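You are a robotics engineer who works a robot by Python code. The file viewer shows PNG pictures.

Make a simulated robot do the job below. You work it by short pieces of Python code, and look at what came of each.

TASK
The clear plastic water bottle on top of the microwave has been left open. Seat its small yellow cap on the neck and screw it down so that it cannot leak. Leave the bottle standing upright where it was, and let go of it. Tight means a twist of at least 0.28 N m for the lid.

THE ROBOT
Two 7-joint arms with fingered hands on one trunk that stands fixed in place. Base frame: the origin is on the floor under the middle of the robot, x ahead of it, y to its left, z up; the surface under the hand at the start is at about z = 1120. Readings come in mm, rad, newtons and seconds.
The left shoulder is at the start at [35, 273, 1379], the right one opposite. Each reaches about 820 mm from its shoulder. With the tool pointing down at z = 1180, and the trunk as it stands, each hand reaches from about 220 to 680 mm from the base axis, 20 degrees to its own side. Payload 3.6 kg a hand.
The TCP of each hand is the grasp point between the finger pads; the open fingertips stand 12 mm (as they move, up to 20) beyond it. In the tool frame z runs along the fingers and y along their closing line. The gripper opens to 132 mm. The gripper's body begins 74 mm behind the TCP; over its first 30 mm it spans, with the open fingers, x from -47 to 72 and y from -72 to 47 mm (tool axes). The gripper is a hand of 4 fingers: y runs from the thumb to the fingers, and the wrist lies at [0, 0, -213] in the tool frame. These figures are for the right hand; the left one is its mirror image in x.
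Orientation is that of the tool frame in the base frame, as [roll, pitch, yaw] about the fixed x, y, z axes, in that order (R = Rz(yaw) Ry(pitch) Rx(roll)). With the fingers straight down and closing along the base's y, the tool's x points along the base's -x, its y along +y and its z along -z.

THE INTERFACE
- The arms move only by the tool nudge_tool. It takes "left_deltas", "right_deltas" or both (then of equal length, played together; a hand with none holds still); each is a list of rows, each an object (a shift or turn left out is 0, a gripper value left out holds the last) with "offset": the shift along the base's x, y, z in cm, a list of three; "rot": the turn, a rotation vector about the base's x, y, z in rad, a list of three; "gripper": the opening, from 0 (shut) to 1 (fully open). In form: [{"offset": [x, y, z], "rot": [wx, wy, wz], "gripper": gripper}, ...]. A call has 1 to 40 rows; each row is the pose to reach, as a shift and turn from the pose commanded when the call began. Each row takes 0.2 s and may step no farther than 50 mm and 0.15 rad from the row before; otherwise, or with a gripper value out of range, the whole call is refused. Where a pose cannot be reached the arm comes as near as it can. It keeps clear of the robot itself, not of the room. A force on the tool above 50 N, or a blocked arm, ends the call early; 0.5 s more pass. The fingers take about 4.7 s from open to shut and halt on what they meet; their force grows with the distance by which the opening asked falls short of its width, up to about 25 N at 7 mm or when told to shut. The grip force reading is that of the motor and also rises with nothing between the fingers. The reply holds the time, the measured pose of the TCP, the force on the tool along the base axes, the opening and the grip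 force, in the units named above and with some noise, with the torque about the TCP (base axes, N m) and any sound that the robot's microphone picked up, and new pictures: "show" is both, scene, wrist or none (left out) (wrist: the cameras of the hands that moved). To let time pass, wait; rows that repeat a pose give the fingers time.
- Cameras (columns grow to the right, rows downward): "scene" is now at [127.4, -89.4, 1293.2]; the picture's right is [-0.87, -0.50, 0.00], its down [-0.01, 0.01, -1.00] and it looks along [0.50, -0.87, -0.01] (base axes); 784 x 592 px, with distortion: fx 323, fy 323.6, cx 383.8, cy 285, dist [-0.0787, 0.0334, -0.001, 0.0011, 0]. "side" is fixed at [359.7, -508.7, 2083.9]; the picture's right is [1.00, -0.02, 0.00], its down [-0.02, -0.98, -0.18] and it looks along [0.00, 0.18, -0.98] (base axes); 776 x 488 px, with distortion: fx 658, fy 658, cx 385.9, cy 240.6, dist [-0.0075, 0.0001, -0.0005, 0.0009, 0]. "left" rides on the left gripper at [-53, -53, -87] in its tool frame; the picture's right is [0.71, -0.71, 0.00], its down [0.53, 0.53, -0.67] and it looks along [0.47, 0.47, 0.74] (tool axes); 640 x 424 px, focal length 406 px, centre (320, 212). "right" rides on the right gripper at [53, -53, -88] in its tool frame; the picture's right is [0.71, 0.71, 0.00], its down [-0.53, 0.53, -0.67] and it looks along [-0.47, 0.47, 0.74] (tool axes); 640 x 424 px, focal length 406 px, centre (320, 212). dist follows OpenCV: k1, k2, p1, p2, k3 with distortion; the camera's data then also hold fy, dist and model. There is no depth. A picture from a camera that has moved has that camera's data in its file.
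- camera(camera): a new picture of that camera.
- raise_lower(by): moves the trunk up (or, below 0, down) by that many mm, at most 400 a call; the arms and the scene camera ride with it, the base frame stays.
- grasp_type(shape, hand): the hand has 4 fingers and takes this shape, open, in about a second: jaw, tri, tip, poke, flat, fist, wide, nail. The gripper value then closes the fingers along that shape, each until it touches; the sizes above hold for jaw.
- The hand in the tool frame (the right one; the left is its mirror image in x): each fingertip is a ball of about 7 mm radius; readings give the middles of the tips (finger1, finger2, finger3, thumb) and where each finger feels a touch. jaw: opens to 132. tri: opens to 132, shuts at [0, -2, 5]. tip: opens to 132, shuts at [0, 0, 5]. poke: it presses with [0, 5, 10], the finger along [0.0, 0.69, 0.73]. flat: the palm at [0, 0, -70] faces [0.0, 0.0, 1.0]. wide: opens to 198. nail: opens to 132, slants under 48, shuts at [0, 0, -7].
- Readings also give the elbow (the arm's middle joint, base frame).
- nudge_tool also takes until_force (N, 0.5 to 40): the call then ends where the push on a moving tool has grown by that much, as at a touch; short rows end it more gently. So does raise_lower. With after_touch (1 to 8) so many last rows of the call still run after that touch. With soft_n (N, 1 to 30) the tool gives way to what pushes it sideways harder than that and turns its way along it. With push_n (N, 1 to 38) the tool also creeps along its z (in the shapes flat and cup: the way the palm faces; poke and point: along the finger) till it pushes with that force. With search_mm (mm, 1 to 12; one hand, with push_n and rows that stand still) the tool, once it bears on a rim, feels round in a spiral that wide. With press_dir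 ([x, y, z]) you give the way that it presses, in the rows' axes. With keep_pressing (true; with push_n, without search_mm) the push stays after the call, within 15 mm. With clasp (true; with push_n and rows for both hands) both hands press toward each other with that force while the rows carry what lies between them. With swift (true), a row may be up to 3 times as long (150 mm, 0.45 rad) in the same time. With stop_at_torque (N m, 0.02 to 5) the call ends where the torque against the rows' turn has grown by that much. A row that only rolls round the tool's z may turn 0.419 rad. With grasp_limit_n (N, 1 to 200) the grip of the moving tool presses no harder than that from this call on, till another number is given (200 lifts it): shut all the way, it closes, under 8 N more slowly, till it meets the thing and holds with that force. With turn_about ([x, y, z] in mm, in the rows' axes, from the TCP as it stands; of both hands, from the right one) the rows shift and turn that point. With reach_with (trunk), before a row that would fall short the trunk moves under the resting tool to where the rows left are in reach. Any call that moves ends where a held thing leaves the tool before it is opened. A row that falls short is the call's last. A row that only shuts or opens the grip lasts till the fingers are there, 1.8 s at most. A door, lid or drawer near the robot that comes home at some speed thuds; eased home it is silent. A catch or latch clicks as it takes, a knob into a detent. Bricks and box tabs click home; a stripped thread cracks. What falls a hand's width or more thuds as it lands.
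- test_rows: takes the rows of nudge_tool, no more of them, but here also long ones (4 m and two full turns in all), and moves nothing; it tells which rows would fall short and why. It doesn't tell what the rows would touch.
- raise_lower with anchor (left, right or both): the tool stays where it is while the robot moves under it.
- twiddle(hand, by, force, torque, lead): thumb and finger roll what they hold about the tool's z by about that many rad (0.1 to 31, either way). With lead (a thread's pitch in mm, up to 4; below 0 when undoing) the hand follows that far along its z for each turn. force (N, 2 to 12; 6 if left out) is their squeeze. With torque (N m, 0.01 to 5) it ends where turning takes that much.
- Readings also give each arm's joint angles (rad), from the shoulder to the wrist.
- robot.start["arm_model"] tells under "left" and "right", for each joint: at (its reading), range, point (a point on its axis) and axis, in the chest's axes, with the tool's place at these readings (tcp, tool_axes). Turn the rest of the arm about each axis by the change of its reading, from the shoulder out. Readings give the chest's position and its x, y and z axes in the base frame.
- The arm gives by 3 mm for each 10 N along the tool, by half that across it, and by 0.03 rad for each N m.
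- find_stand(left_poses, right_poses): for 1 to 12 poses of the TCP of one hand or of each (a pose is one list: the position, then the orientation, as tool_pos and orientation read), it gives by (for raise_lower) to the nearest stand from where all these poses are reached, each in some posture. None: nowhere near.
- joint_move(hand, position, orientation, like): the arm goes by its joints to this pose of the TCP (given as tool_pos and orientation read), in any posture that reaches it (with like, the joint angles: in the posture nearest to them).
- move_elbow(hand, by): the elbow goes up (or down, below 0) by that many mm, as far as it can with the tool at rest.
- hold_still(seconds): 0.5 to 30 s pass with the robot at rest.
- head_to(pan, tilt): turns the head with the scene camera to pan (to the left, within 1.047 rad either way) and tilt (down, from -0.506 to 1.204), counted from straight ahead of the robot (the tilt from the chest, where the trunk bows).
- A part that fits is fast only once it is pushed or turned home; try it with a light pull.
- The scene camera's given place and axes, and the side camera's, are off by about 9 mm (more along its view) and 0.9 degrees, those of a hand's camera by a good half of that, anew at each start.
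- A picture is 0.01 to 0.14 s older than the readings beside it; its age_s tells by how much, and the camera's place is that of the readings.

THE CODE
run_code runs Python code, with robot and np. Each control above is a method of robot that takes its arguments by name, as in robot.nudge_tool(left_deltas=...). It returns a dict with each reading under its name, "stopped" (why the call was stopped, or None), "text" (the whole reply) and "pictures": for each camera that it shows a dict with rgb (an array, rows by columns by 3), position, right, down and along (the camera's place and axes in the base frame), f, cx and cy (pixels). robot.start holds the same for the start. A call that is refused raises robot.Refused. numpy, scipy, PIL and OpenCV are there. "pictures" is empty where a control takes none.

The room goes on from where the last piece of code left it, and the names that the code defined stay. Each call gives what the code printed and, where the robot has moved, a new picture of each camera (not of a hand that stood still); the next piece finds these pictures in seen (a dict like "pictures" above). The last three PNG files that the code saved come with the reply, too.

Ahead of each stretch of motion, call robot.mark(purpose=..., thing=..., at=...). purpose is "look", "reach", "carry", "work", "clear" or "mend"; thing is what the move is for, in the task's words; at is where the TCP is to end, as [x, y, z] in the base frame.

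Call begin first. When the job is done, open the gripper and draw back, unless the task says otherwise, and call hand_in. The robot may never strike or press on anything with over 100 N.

Request:
begin()

```text
The code runs in /workdir/runs/start0.
t: 0.0
left_tool_pos: [355.4, -5.8, 1434.3]
left_orientation: [-3.14, -0.001, 3.141]
left_wrist_force: [-0.1, 0.6, -0.1]
left_moment: [-0.04, 0.02, 0.01]
left_gripper_width: 132.1
left_finger_force: 0.0
left_shape: jaw
left_fingertips: [[-73.1, 0.2, 5.0], [0.2, 73.8, 4.5], [73.2, 0.2, 4.7], [-0.6, -73.7, 4.5]]
left_joint angles: [2.349, 0.572, -1.506, 1.365, -0.759, 1.66, -0.288]
left_elbow: [251.8, 263.0, 1604.8]
right_tool_pos: [359.7, -455.1, 1508.9]
right_orientation: [-3.139, 0.001, -3.141]
right_wrist_force: [0.8, 0.2, -0.3]
right_moment: [0.01, -0.01, -0.01]
right_gripper_width: 131.7
right_finger_force: 0.0
right_shape: jaw
right_fingertips: [[72.6, -0.1, 4.8], [-0.2, 72.6, 4.8], [-72.2, -0.3, 5.9], [-0.4, -72.3, 4.7]]
right_joint angles: [2.36, 0.239, 1.686, 1.337, 0.885, 1.983, 0.314]
right_elbow: [259.0, -218.5, 1589.8]
trunk travel left (down, up): [-622.0, 54.0]
chest position: [0.2, 1.3, 1344.8]
chest axes: [[1.0, 0.0003, -0.0016], [-0.0003, 1.0, 0.0], [0.0016, 0.0, 1.0]]
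head pan, tilt: [-1.051, 0.01]
at 0 s; pictures: scene, right, left, side
```

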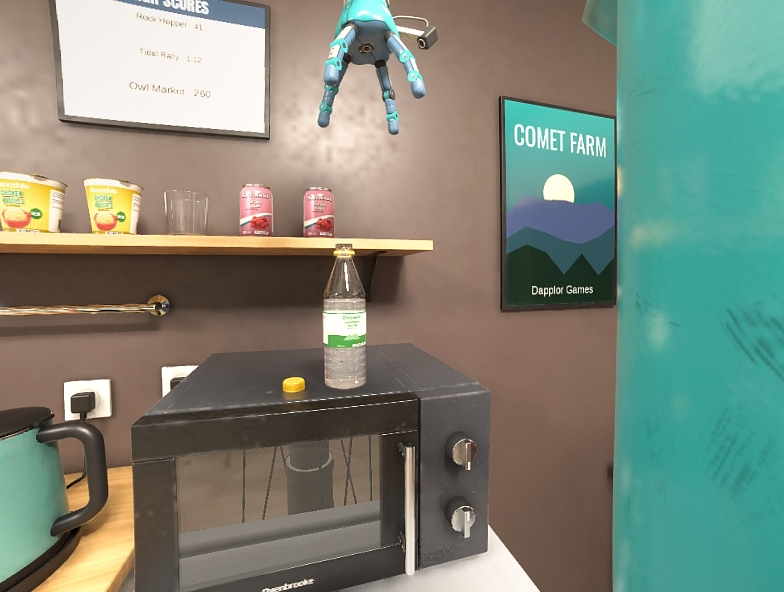

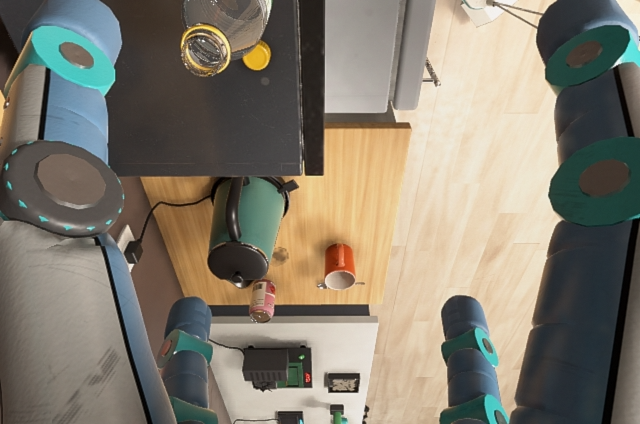

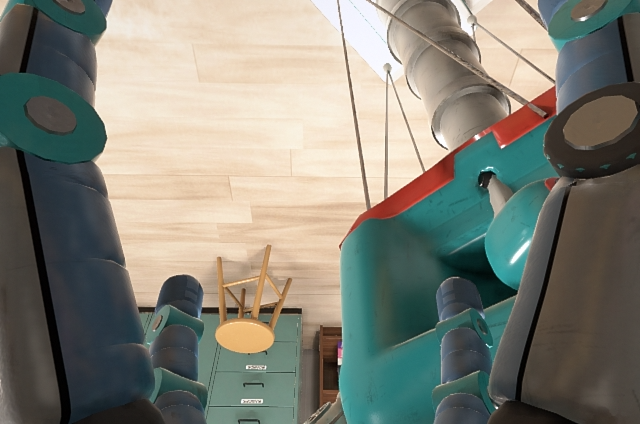

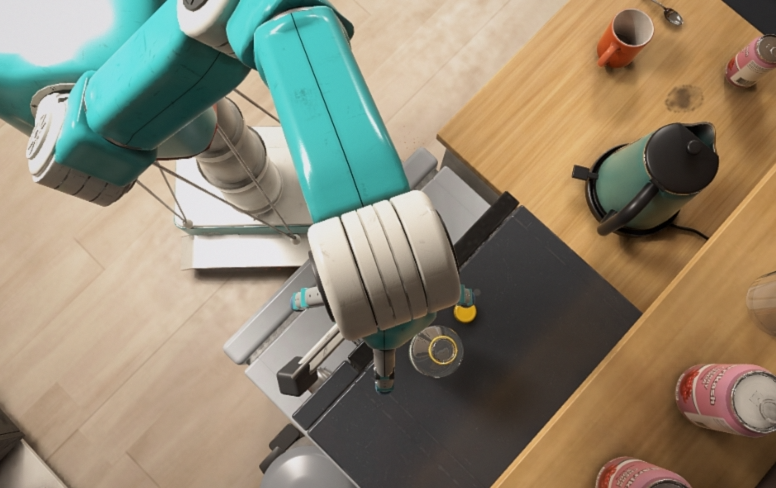

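```python
from PIL import Image
import cv2, json
S=robot.start
print(S.keys())
P=S['pictures']
for k,v in P.items():
    print(k,{a:b for a,b in v.items() if a!='rgb'})
print(S['arm_model'])
def crop(p,box,s,name):
    im=Image.fromarray(p['rgb']).crop(box); im=im.resize((im.width*s,im.height*s),Image.BICUBIC); im.save(name)
crop(P['scene'],(260,220,400,410),6,'a.png')
crop(P['right'],(160,0,300,100),7,'b.png')
crop(P['side'],(390,280,500,390),8,'c.png')
```

```text
dict_keys(['stopped', 'text', 't', 'left_tool_pos', 'left_orientation', 'left_wrist_force', 'left_moment', 'left_gripper_width', 'left_finger_force', 'left_shape', 'left_fingertips', 'left_joint angles', 'left_elbow', 'right_tool_pos', 'right_orientation', 'right_wrist_force', 'right_moment', 'right_gripper_width', 'right_finger_force', 'right_shape', 'right_fingertips', 'right_joint angles', 'right_elbow', 'trunk travel left (down, up)', 'chest position', 'chest axes', 'head pan, tilt', 'pictures', 'arm_model'])
scene {'position': array([ 127.4,  -89.4, 1293.2]), 'right': array([-8.673e-01, -4.979e-01,  7.000e-04]), 'down': array([-0.006 ,  0.0091, -0.9999]), 'along': array([ 0.4978, -0.8672, -0.0109]), 'f': 323.0, 'cx': 383.8, 'cy': 285.0, 'fy': 323.6, 'dist': array([-0.0787,  0.0334, -0.001 ,  0.0011,  0.    ]), 'model': 'radial', 'age_s': 0.118}
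right {'position': array([ 307.4, -508. , 1598. ]), 'right': array([-0.7077,  0.7065, -0.0024]), 'down': array([0.5251, 0.5284, 0.6671]), 'along': array([ 0.4725,  0.4708, -0.7449]), 'f': 406.0, 'cx': 320.0, 'cy': 212.0, 'age_s': 0.134}
left {'position': array([ 408.6,  -58. , 1522.8]), 'right': array([-0.7064, -0.7078,  0.0029]), 'down': array([-0.5256,  0.5272,  0.6676]), 'along': array([-0.4741,  0.4701, -0.7446]), 'f': 406.0, 'cx': 320.0, 'cy': 212.0, 'age_s': 0.115}
side {'position': array([ 359.7, -508.7, 2083.9]), 'right': array([ 0.9997, -0.0231,  0.    ]), 'down': array([-0.0227, -0.9837, -0.1785]), 'along': array([ 0.0041,  0.1785, -0.9839]), 'f': 658.0, 'cx': 385.9, 'cy': 240.6, 'fy': 658.0, 'dist': array([-0.0075,  0.0001, -0.0005,  0.0009,  0.    ]), 'model': 'radial', 'age_s': 0.122}
{'left': {'at': [2.34904, 0.57299, -1.50674, 1.3645, -0.75992, 1.65911, -0.28868], 'range': [[-1.15192, 2.96706], [-0.40143, 2.56563], [-2.56563, 2.56563], [0.03491, 2.51327], [-2.86234, 2.86234], [-2.00713, 2.00713], [-3.00197, 3.00197]], 'point': [[18.9, 214.6, 1.5], [33.2, 272.5, 34.2], [97.4, 277.9, 102.2], [251.3, 261.8, 259.0], [296.1, 181.3, 288.3], [351.8, -5.6, 306.0], [351.9, -5.7, 251.0]], 'axis': [[0.0002, -0.9553, -0.2955], [-0.7025, -0.2104, 0.6798], [-0.6852, -0.0578, -0.726], [0.7134, 0.1476, -0.6851], [-0.284, 0.9546, -0.09], [0.9585, 0.2852, 0.0014], [-0.0019, 0.0014, 1.0]], 'slides': [False, False, False, False, False, False, False], 'tcp': [352.1, -5.9, 93.1], 'tool_axes': [[-1.0, -0.0005, -0.0019], [-0.0005, 1.0, -0.0014], [0.0019, -0.0014, -1.0]]}, 'right': {'at': [2.35916, 0.23928, 1.68512, 1.33692, 0.88558, 1.98287, 0.31329], 'range': [[-1.15192, 2.96706], [-0.40143, 2.56563], [-2.56563, 2.56563], [0.03491, 2.51327], [-2.86234, 2.86234], [-2.00713, 2.00713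], [-3.00197, 3.00197]], 'point': [[18.9, -214.5, 1.5], [33.1, -272.4, 34.3], [98.9, -247.4, 96.0], [256.0, -217.0, 247.4], [301.2, -283.2, 301.5], [356.6, -453.7, 380.4], [356.8, -453.8, 325.4]], 'axis': [[-0.0002, -0.9553, 0.2955], [0.7098, -0.2084, -0.6729], [0.7032, 0.2671, 0.6589], [0.7003, -0.0996, -0.7069], [0.2827, -0.8705, 0.4028], [0.9507, 0.3101, 0.0029], [0.0035, -0.0014, -1.0]], 'slides': [False, False, False, False, False, False, False], 'tcp': [357.3, -454.0, 167.5], 'tool_axes': [[-1.0, -0.002, -0.0035], [-0.002, 1.0, -0.0014], [0.0035, -0.0014, -1.0]]}}
at 0 s; pictures: a.png, b.png, c.png
```

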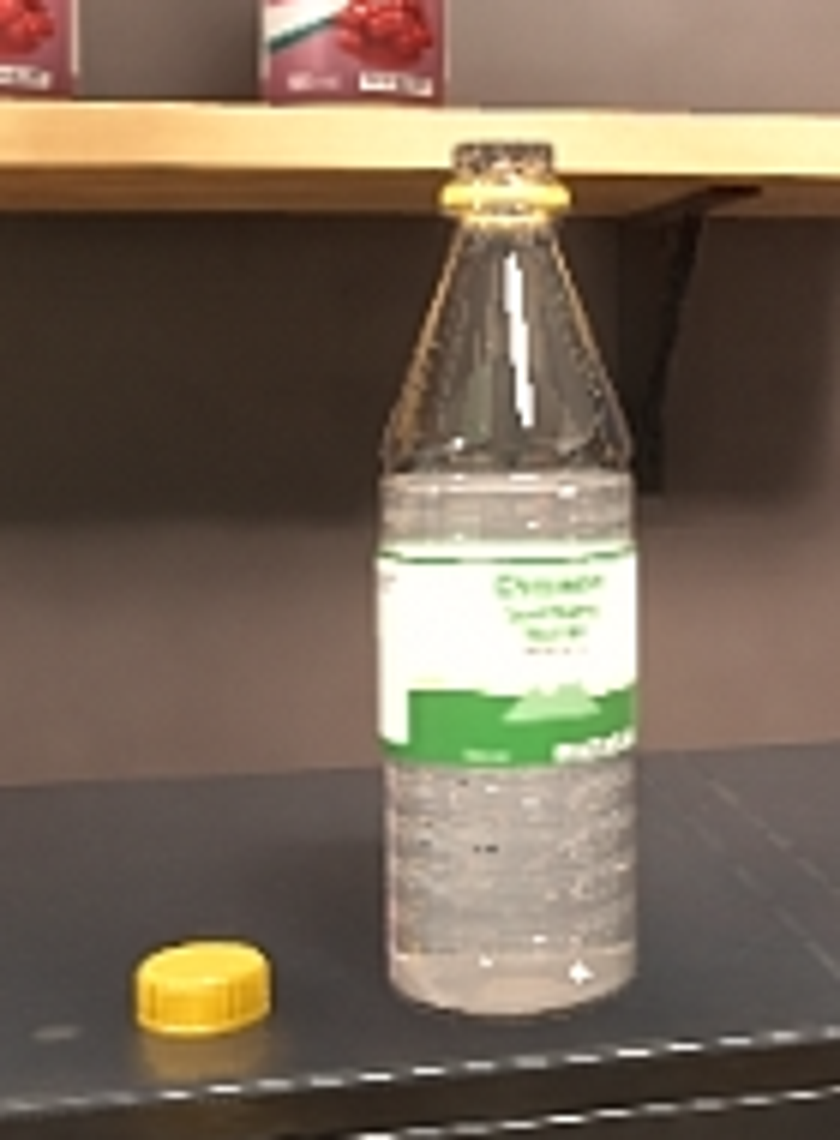

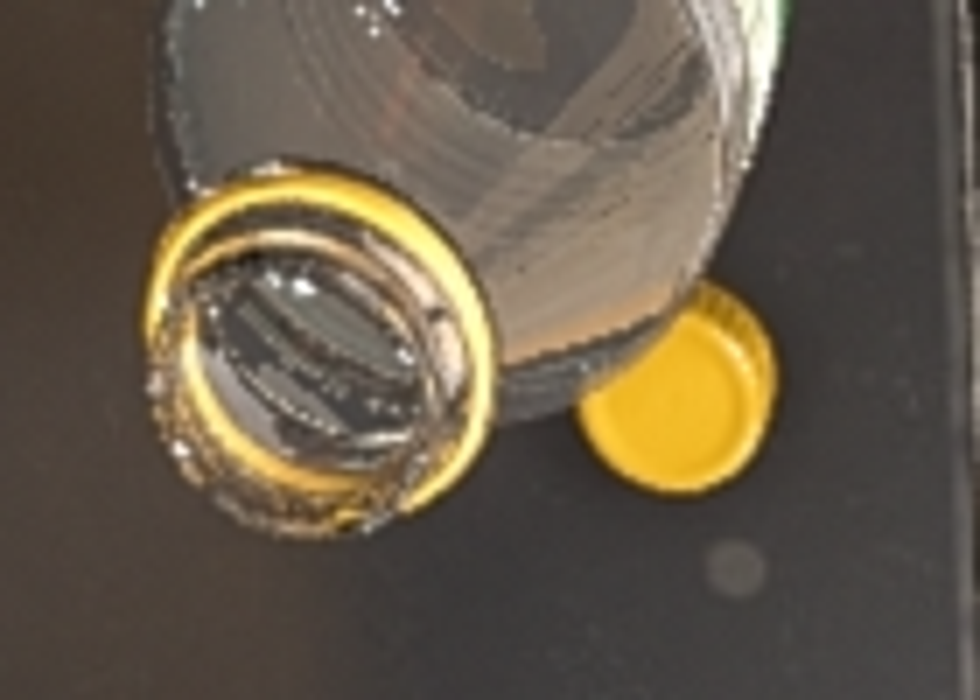

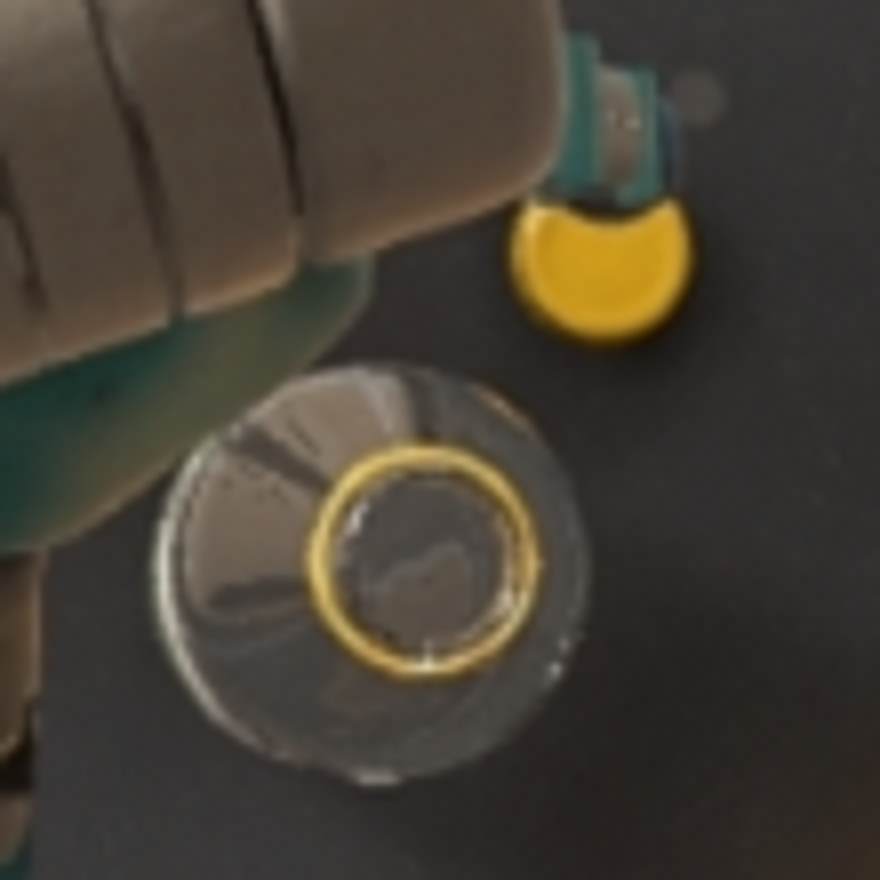

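```python
from scipy.spatial.transform import Rotation as Rot
def KD(p):
    K=np.array([[p['f'],0,p['cx']],[0,p.get('fy',p['f']),p['cy']],[0,0,1.]]); D=np.array(p.get('dist',np.zeros(5)),float); return K,D
def ray(p,u,v):
    K,D=KD(p); x,y=cv2.undistortPoints(np.array([[[u,v]]],float),K,D)[0,0]
    d=x*np.array(p['right'])+y*np.array(p['down'])+np.array(p['along']); return np.array(p['position'],float),d/np.linalg.norm(d)
def proj(p,X):
    K,D=KD(p); X=np.atleast_2d(X)-p['position']; c=np.stack([X@p['right'],X@p['down'],X@p['along']],1)
    return cv2.projectPoints(c,np.zeros(3),np.zeros(3),K,D)[0][:,0]
def tri(rs):
    A=np.zeros((3,3));b=np.zeros(3)
    for o,d in rs:
        M=np.eye(3)-np.outer(d,d);A+=M;b+=M@o
    X=np.linalg.solve(A,b); return X,[round(float(np.linalg.norm(np.cross(X-o,d))),1) for o,d in rs]
def onz(p,u,v,z):
    o,d=ray(p,u,v); return o+d*(z-o[2])/d[2]
sc,ri,si=P['scene'],P['right'],P['side']
ring=[ray(sc,260+505/6-.5,220+197/6-.5),ray(ri,160+320/7-.5,345/7-.5),ray(si,390+424/8-.5,280+560/8-.5)]
cap=[ray(sc,260+203/6-.5,220+965/6-.5),ray(ri,160+670/7-.5,405/7-.5),ray(si,390+603/8-.5,280+252/8-.5)]
for n,r in (('ring',ring),('cap',cap)):
    print(n,tri(r)); 
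    for i,j in((0,1),(0,2),(1,2)): print('  ',i,j,tri([r[i],r[j]]))
spot=[ray(sc,260+55/6-.5,220+1032/6-.5),ray(ri,160+737/7-.5,568/7-.5),ray(si,390+697/8-.5,280+97/8-.5)]
print('spot',tri(spot))
for n,uv in dict(fl=(521,206),bl=(641,313),fr=(307,434),door=(506,191),door2=(293,417)).items(): print(n,onz(si,*uv,1120))
for uv in [(776,167),(492,488)]: print('shelf',onz(si,*uv,1370),onz(si,*uv,1330))
for uv in [(0,233),(433,240)]: print(ray(sc,*uv))
Image.fromarray(sc['rgb']).resize((1568,1184),Image.BICUBIC).save('a.png')
Image.fromarray(si['rgb']).resize((1552,976),Image.BICUBIC).save('b.png')
```

```text
ring (array([ 426.46113651, -494.41877348, 1337.76142269]), [4.5, 1.5, 5.3])
   0 1 (array([ 427.88387061, -491.75891028, 1337.37758556]), [1.9, 1.9])
   0 2 (array([ 427.08266405, -495.74181186, 1337.94571254]), [4.8, 4.8])
   1 2 (array([ 422.15616653, -496.11761683, 1346.94295241]), [2.7, 2.7])
cap (array([ 479.235419  , -438.26682169, 1145.2033711 ]), [4.5, 3.0, 7.2])
   0 1 (array([ 482.97440092, -436.405138  , 1144.38593603]), [0.6, 0.6])
   0 2 (array([ 477.90009667, -438.70866825, 1144.37432862]), [5.8, 5.8])
   1 2 (array([ 468.75399537, -443.90666233, 1181.05741976]), [1.4, 1.4])
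spot (array([ 498.88957381, -409.64613549, 1132.30843556]), [5.6, 1.8, 7.1])
fl [ 567.89905823 -285.69822283 1120.        ]
bl [ 733.583555   -449.96014977 1120.        ]
fr [ 245.58994333 -609.39339491 1120.        ]
door [ 546.65276301 -261.96772985 1120.        ]
door2 [ 225.74739097 -585.59531845 1120.        ]
shelf [ 803.99512667 -305.17119246 1370.        ] [ 828.88909651 -293.76742121 1330.        ]
shelf [ 466.20573011 -641.59211891 1370.        ] [ 472.17327346 -649.0380984  1330.        ]
(array([ 127.4,  -89.4, 1293.2]), array([ 0.98315527, -0.15533694,  0.09631275]))
(array([ 127.4,  -89.4, 1293.2]), array([ 0.35863409, -0.92494572,  0.12592459]))
at 0 s; pictures: a.png, b.png
```

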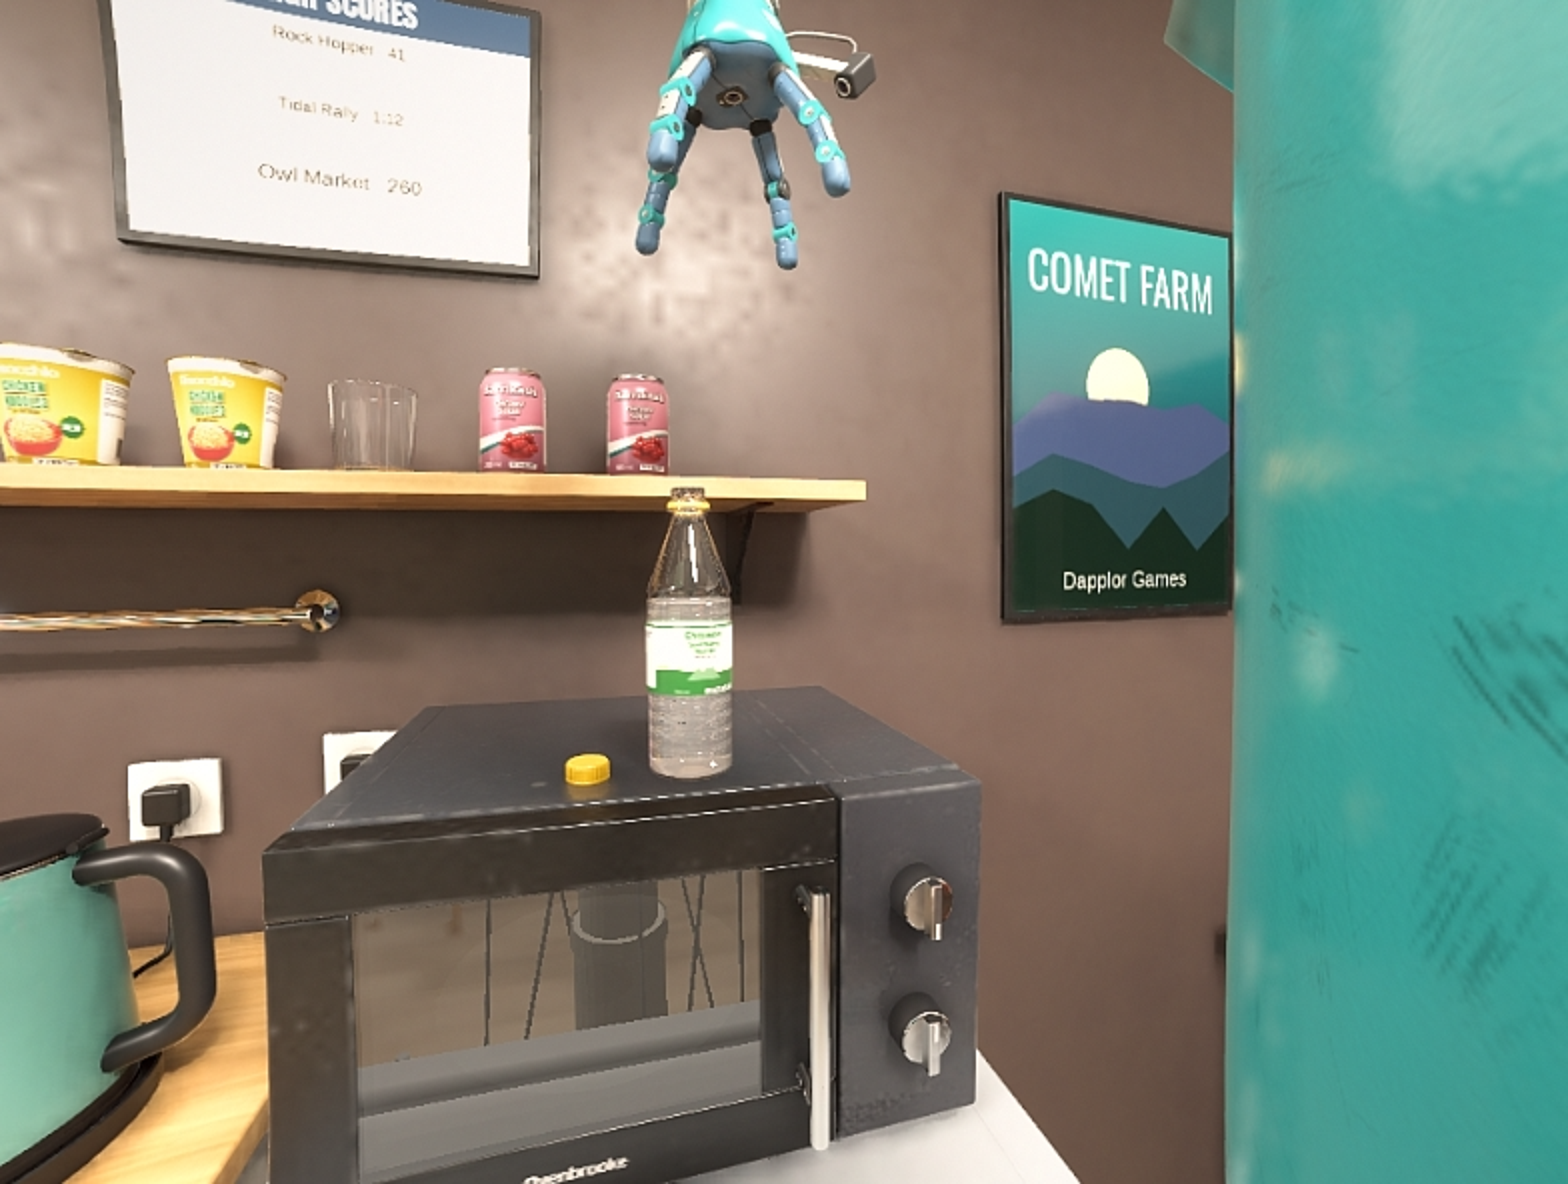

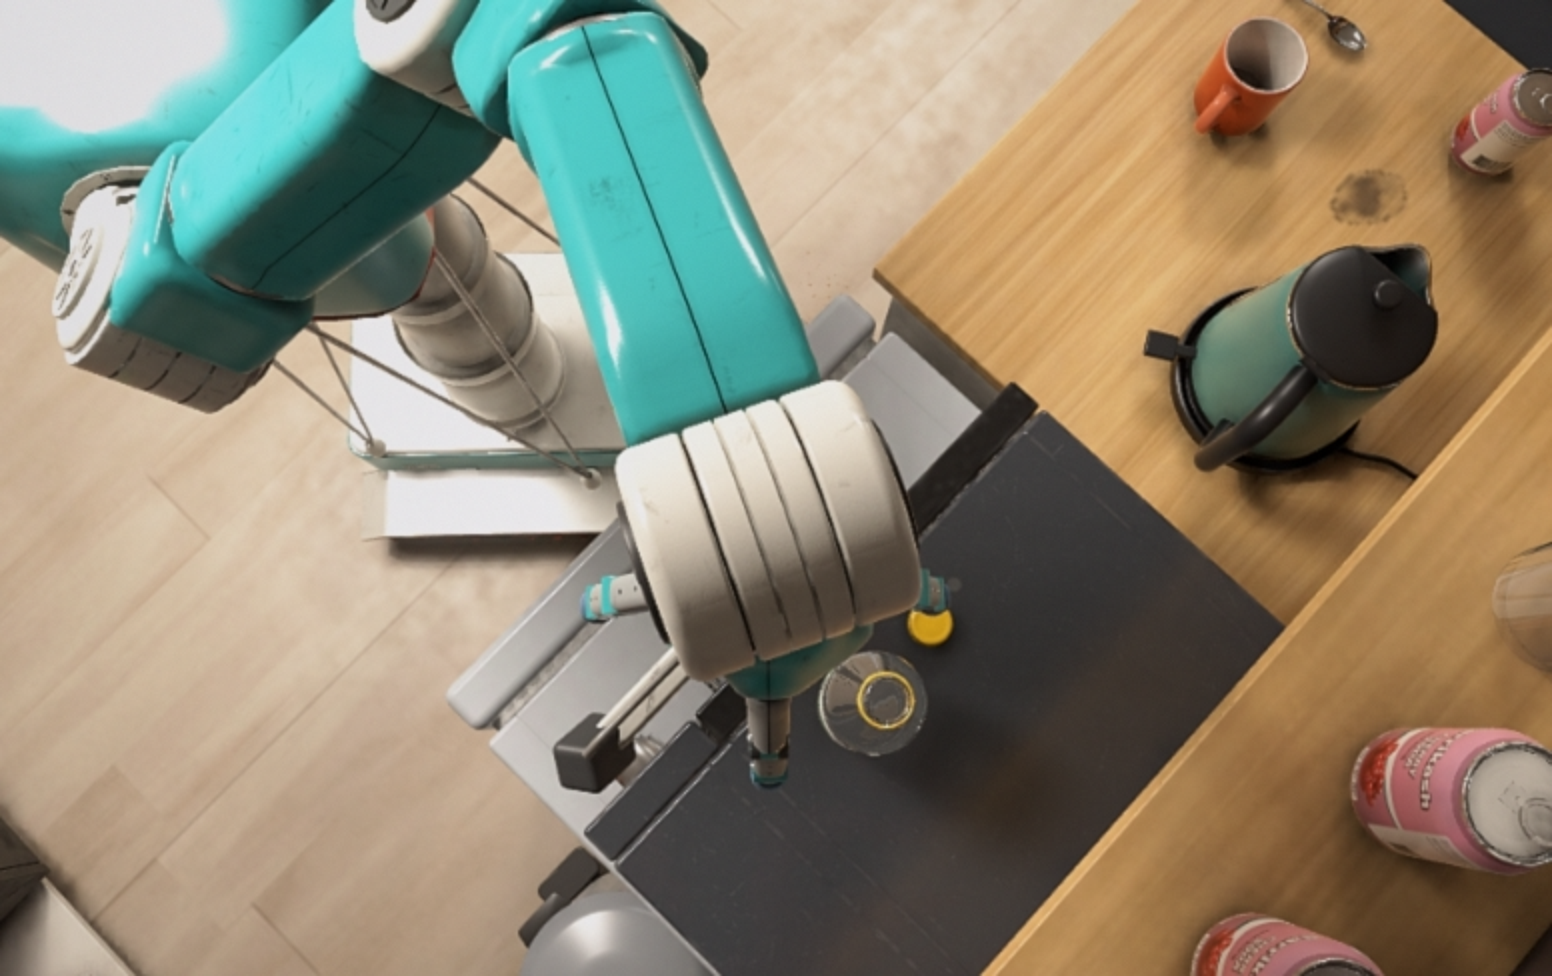

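```python
def avg(cam,n=6):
    ps=[robot.camera(camera=cam)['pictures'][cam] for _ in range(n)]
    p=dict(ps[-1]); p['rgb']=np.mean([q['rgb'].astype(float) for q in ps],0).round().astype(np.uint8)
    for k in('position','right','down','along'): p[k]=np.mean([q[k] for q in ps],0)
    return p
V0={c:avg(c) for c in('scene','side','right')}
for c in V0: print(c,V0[c]['position'],V0[c]['along'])
def ori(z,y):
    z=np.array(z,float);z/=np.linalg.norm(z);y=np.array(y,float);y-=z*(y@z);y/=np.linalg.norm(y)
    return list(Rot.from_matrix(np.stack([np.cross(y,z),y,z],1)).as_euler('xyz'))
for pos in ([427,-493,1230],[420,-450,1230],[420,-400,1230],[420,-330,1230]):
    d=np.array(pos)-[35,273,1230]
    try:
        r=robot.find_stand(left_poses=[pos+ori(d,[1,0,0])]); print(pos,r['text'])
    except Exception as e: print(pos,e)
from PIL import ImageDraw
def zoom(p,box,s,name,pts=(),lines=(),grid=10,gain=1):
    a=np.clip(p['rgb'].astype(float)*gain,0,255).astype(np.uint8)
    im=Image.fromarray(a).crop(box); im=im.resize((im.width*s,im.height*s),Image.BICUBIC); d=ImageDraw.Draw(im)
    T=lambda u,v:((u-box[0]+.5)*s,(v-box[1]+.5)*s)
    if grid:
        for u in range(-(-box[0]//grid)*grid,box[2],grid): x=T(u,0)[0]; d.line([x,0,x,8],fill='cyan'); d.text((x+2,8),str(u),fill='cyan')
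        for v in range(-(-box[1]//grid)*grid,box[3],grid): y=T(0,v)[1]; d.line([0,y,8,y],fill='cyan'); d.text((10,y-5),str(v),fill='cyan')
    for u,v in pts: x,y=T(u,v); d.ellipse([x-2,y-2,x+2,y+2],fill='red')
    for L in lines: d.line([T(*q) for q in L],fill='red')
    im.save(name); return im
def pose(r,h='right'): return np.array(r[h+'_tool_pos'],float),Rot.from_euler('xyz',r[h+'_orientation']).as_matrix()
def tips(r,h='right'):
    t,R=pose(r,h); return t+np.array(r[h+'_fingertips'])@R.T
T0=tips(S)
zoom(V0['scene'],(305,0,450,145),7,'a.png',proj(V0['scene'],T0))
zoom(V0['side'],(280,180,540,450),4,'b.png',proj(V0['side'],T0),gain=1.4)
zoom(V0['right'],(140,150,520,380),4,'c.png',proj(V0['right'],T0),grid=20)
for c in V0: print(c,proj(V0[c],T0))
```

```text
scene [ 127.4  -89.4 1293.2] [ 0.4978 -0.8672 -0.0109]
side [ 359.7 -508.7 2083.9] [ 0.0041  0.1785 -0.9839]
right [ 307.4 -508.  1598. ] [ 0.4725  0.4708 -0.7449]
solution.py:74: UserWarning: Gimbal lock detected. Setting third angle to zero since it is not possible to uniquely determine all angles.
[427, -493, 1230] by: None
[420, -450, 1230] by: None
[420, -400, 1230] by: None
[420, -330, 1230] by: None
scene [[419.05876402 111.9498714 ]
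 [336.28267197 100.26101208]
 [328.25490553 138.30461808]
 [394.44680219 144.7652213 ]]
side [[302.19086502 300.23779362]
 [382.84680559 217.74086929]
 [466.22624535 296.71400227]
 [386.94769682 381.9387103 ]]
right [[566.96624632  -4.59482801]
 [456.48673556 293.98703104]
 [186.6012328  290.56179083]
 [ 78.72858165  -1.68344961]]
at 0 s; pictures: scene, side, a.png, b.png, c.png
```

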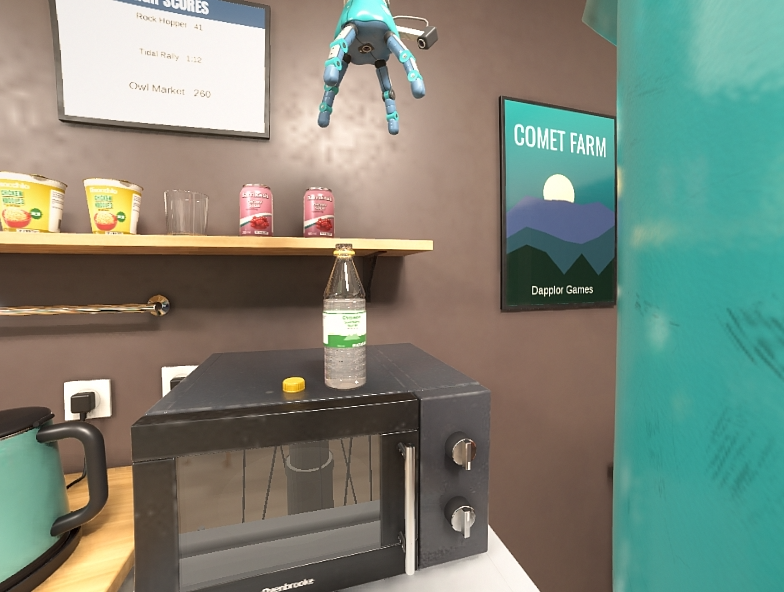

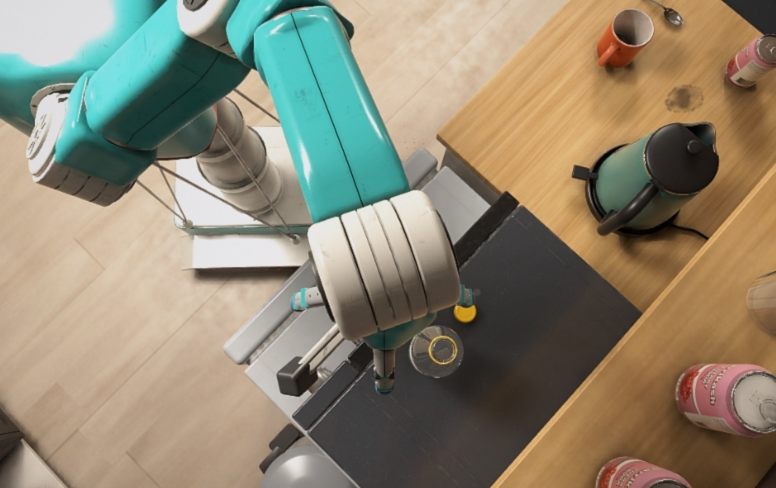

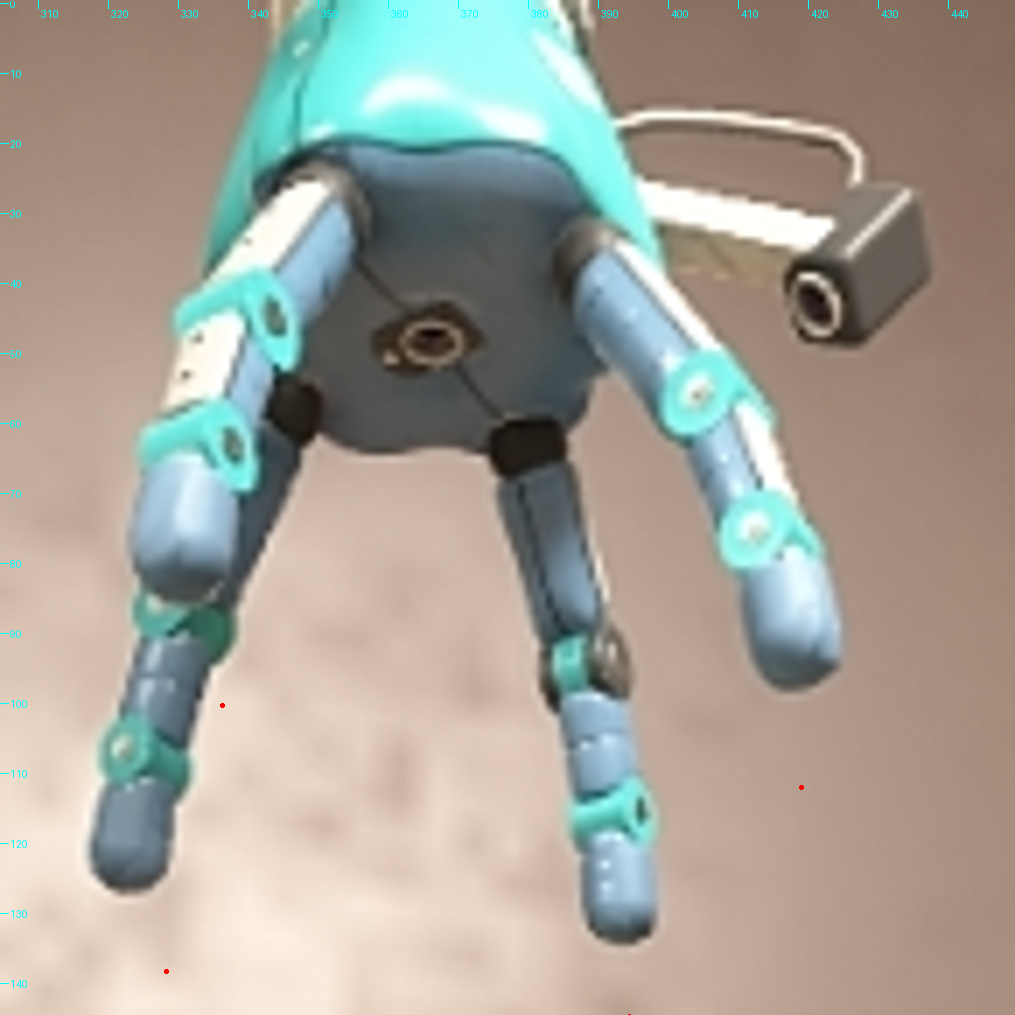

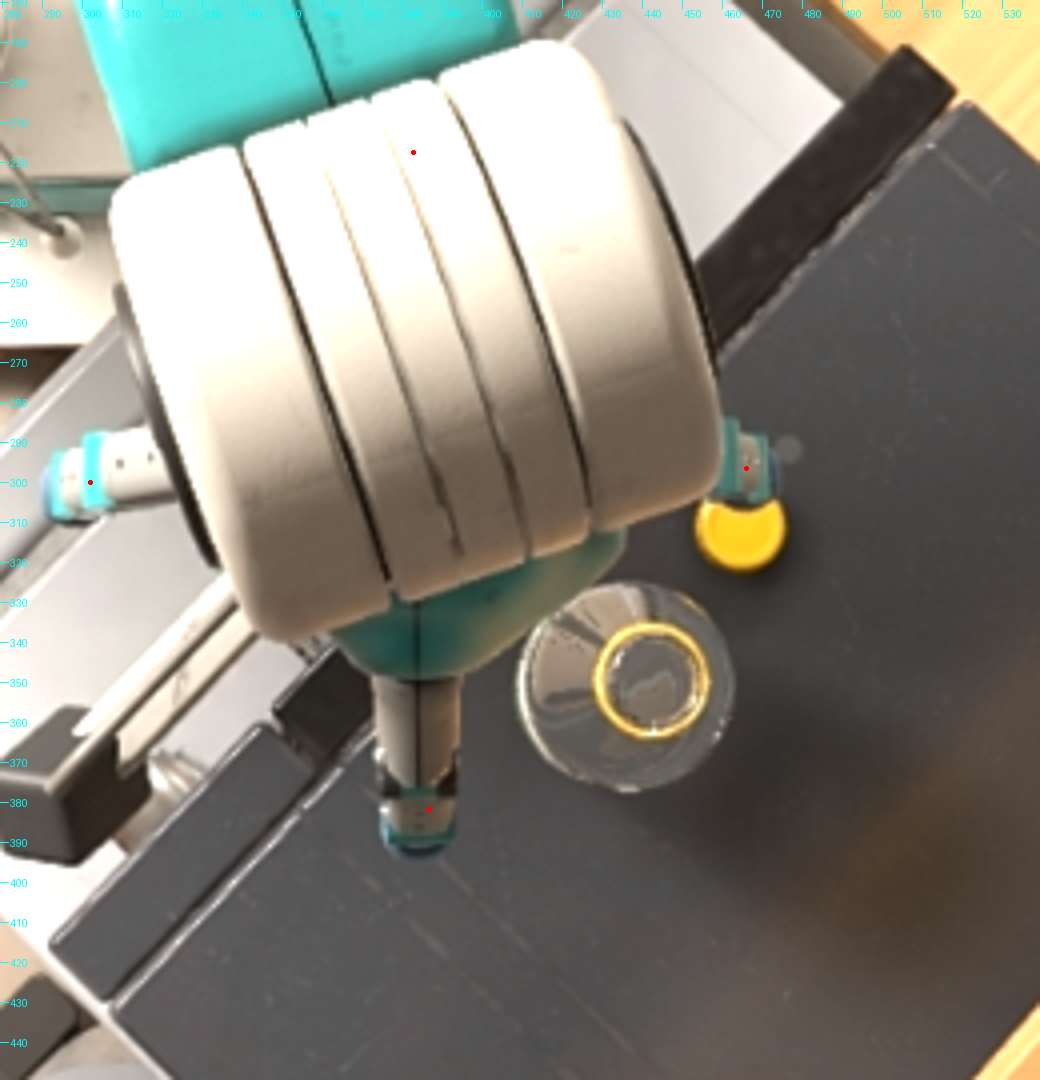

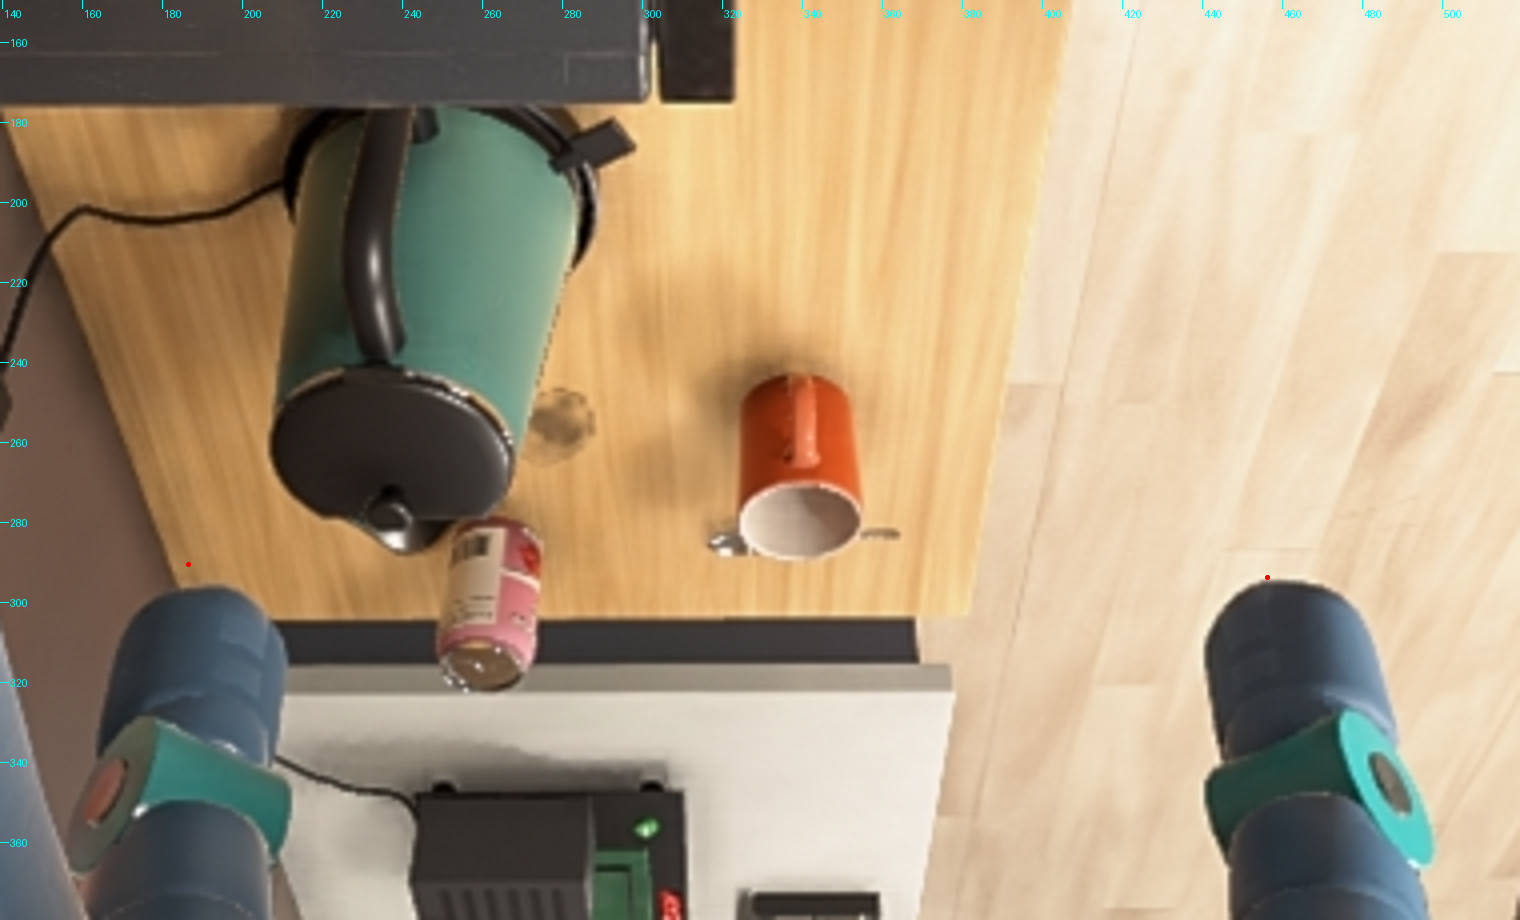

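```python
import warnings; warnings.filterwarnings('ignore')
for x,y in ((427,-493),(400,-450),(400,-400),(350,-380),(400,-330),(330,-330),(400,-270),(330,-270),(380,-200),(500,-330)):
    ok=[]
    for az in (-40,-55,-70,-85,-100):
        a=np.radians(az); d=np.array([np.cos(a),np.sin(a),-0.02]); 
        yv=np.array([-np.sin(a),np.cos(a),1.0])
        r=robot.find_stand(left_poses=[[x,y,1260]+ori(d,yv)])
        ok.append(r.get('by'))
    print(x,y,ok)
t0,R0=pose(S)
def off(p): return list((np.array(p)-t0)/10)
rows=[dict(offset=off([430,-440,1470]),rot=[0,0,1.5]),dict(offset=off([497,-422,1400]),rot=[0,0,3.0]),dict(offset=off([482,-437,1135]),rot=[0,0,3.0]),dict(offset=off([482,-437,1380]),rot=[0,0,3.0]),dict(offset=off([427,-493,1380]),rot=[0,0,3.0])]
r=robot.test_rows(right_deltas=rows); print(r)
```

```text
427 -493 [None, None, None, None, None]
400 -450 [None, None, None, None, None]
400 -400 [None, None, None, None, None]
350 -380 [None, None, None, None, None]
400 -330 [None, None, -200.0, -100.0, None]
330 -330 [None, None, 0.0, -100.0, -100.0]
400 -270 [None, -200.0, 0.0, -100.0, -100.0]
330 -270 [None, None, -200.0, 0.0, 0.0]
380 -200 [-200.0, 0.0, 0.0, 0.0, 0.0]
500 -330 [None, None, None, None, None]
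{'stopped': None, 'text': 'every row is in reach\nright fingertips at the last pose, as now bent (base frame): [[497.0, -502.0, 1377.0], [416.0, -563.0, 1377.0], [355.0, -482.0, 1377.0], [436.0, -420.0, 1377.0]]', 'every row is in reach': '', 'right fingertips at the last pose, as now bent (base frame)': [[497.0, -502.0, 1377.0], [416.0, -563.0, 1377.0], [355.0, -482.0, 1377.0], [436.0, -420.0, 1377.0]], 'pictures': {}}
at 0 s; pictures: scene, side
```

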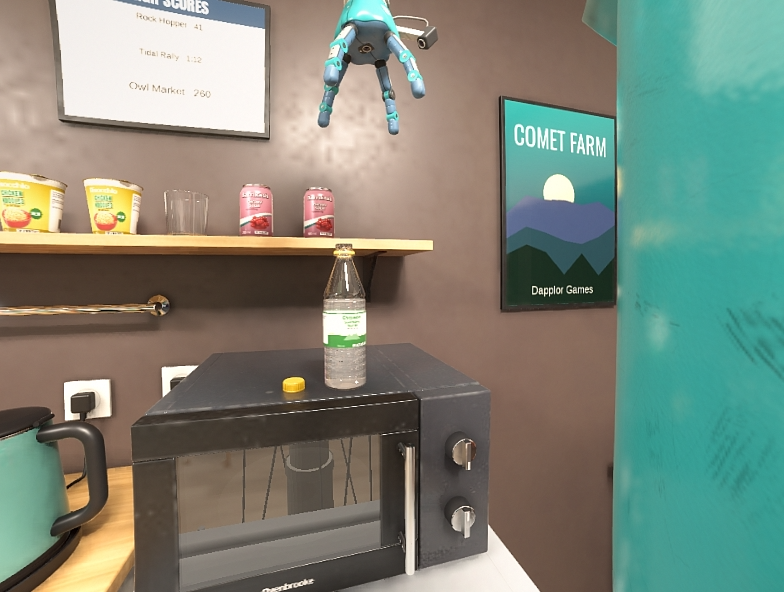

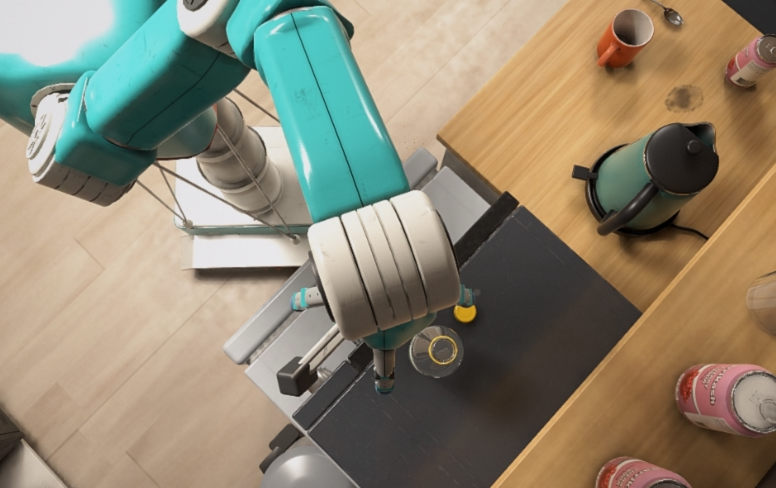

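```python
def brief(r,h='right'):
    print('t',r['t'],'stopped',r['stopped'])
    for k,v in r.items():
        if k in('text','pictures','t','stopped','chest axes','head pan, tilt','trunk travel left (down, up)'): continue
        if h=='right' and k.startswith('left'): continue
        print('  ',k,v)
def ease(n,a=0.25):
    s=(np.arange(n)+.5)/n; v=np.minimum(1,np.minimum(s,1-s)/a); return np.cumsum(v)/v.sum()
cmd={'right':[np.array([359.7,-455.1,1508.9]),np.diag([-1.,1,-1])]}
goal=np.array([500,-418,1372.])
robot.mark(purpose='reach',thing='yellow cap',at=[482,-437,1136])
rows=[]
for s in ease(27,0.18):
    d=goal-cmd['right'][0]
    sxy=1-(1-s)**1.4; sz=s**1.7
    rows.append(dict(offset=[d[0]*sxy/10,d[1]*sxy/10,d[2]*sz/10],rot=[0,0,3.13*s],gripper=float(1-0.58*min(1,s*1.3))))
r1=robot.nudge_tool(right_deltas=rows); brief(r1)
cmd['right']=[goal,Rot.from_rotvec([0,0,3.13]).as_matrix()@cmd['right'][1]]
V1={c:avg(c,4) for c in('scene','side','right')}
T1=tips(r1)
zoom(V1['scene'],(220,90,400,410),4,'a.png',proj(V1['scene'],T1))
zoom(V1['right'],(100,0,540,424),3,'b.png',proj(V1['right'],T1),grid=20)
print(V1['right']['position'],V1['scene']['position'])
```

```text
t 6.5 stopped None
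   right_tool_pos [498.6, -416.6, 1375.2]
   right_orientation [-3.137, 0.005, -0.011]
   right_wrist_force [-0.3, -0.3, 0.3]
   right_moment [0.01, 0.0, -0.01]
   right_gripper_width 54.4
   right_finger_force 0.1
   right_shape jaw
   right_fingertips [[34.5, -0.1, 5.2], [-0.2, 33.9, 4.9], [-33.8, -0.1, 4.8], [-0.3, -34.2, 6.3]]
   right_joint angles [2.279, 0.257, 2.257, 1.19, 0.873, 1.607, -2.37]
   right_elbow [283.9, -225.9, 1560.0]
   right joints allow a turn about the tool's z of [1.047, -0.698]
   chest position [0.3, 1.4, 1345.1]
[ 555.2 -364.9 1463.1] [ 127.3  -89.3 1293.5]
at 6 s; pictures: scene, right, side, a.png, b.png
```

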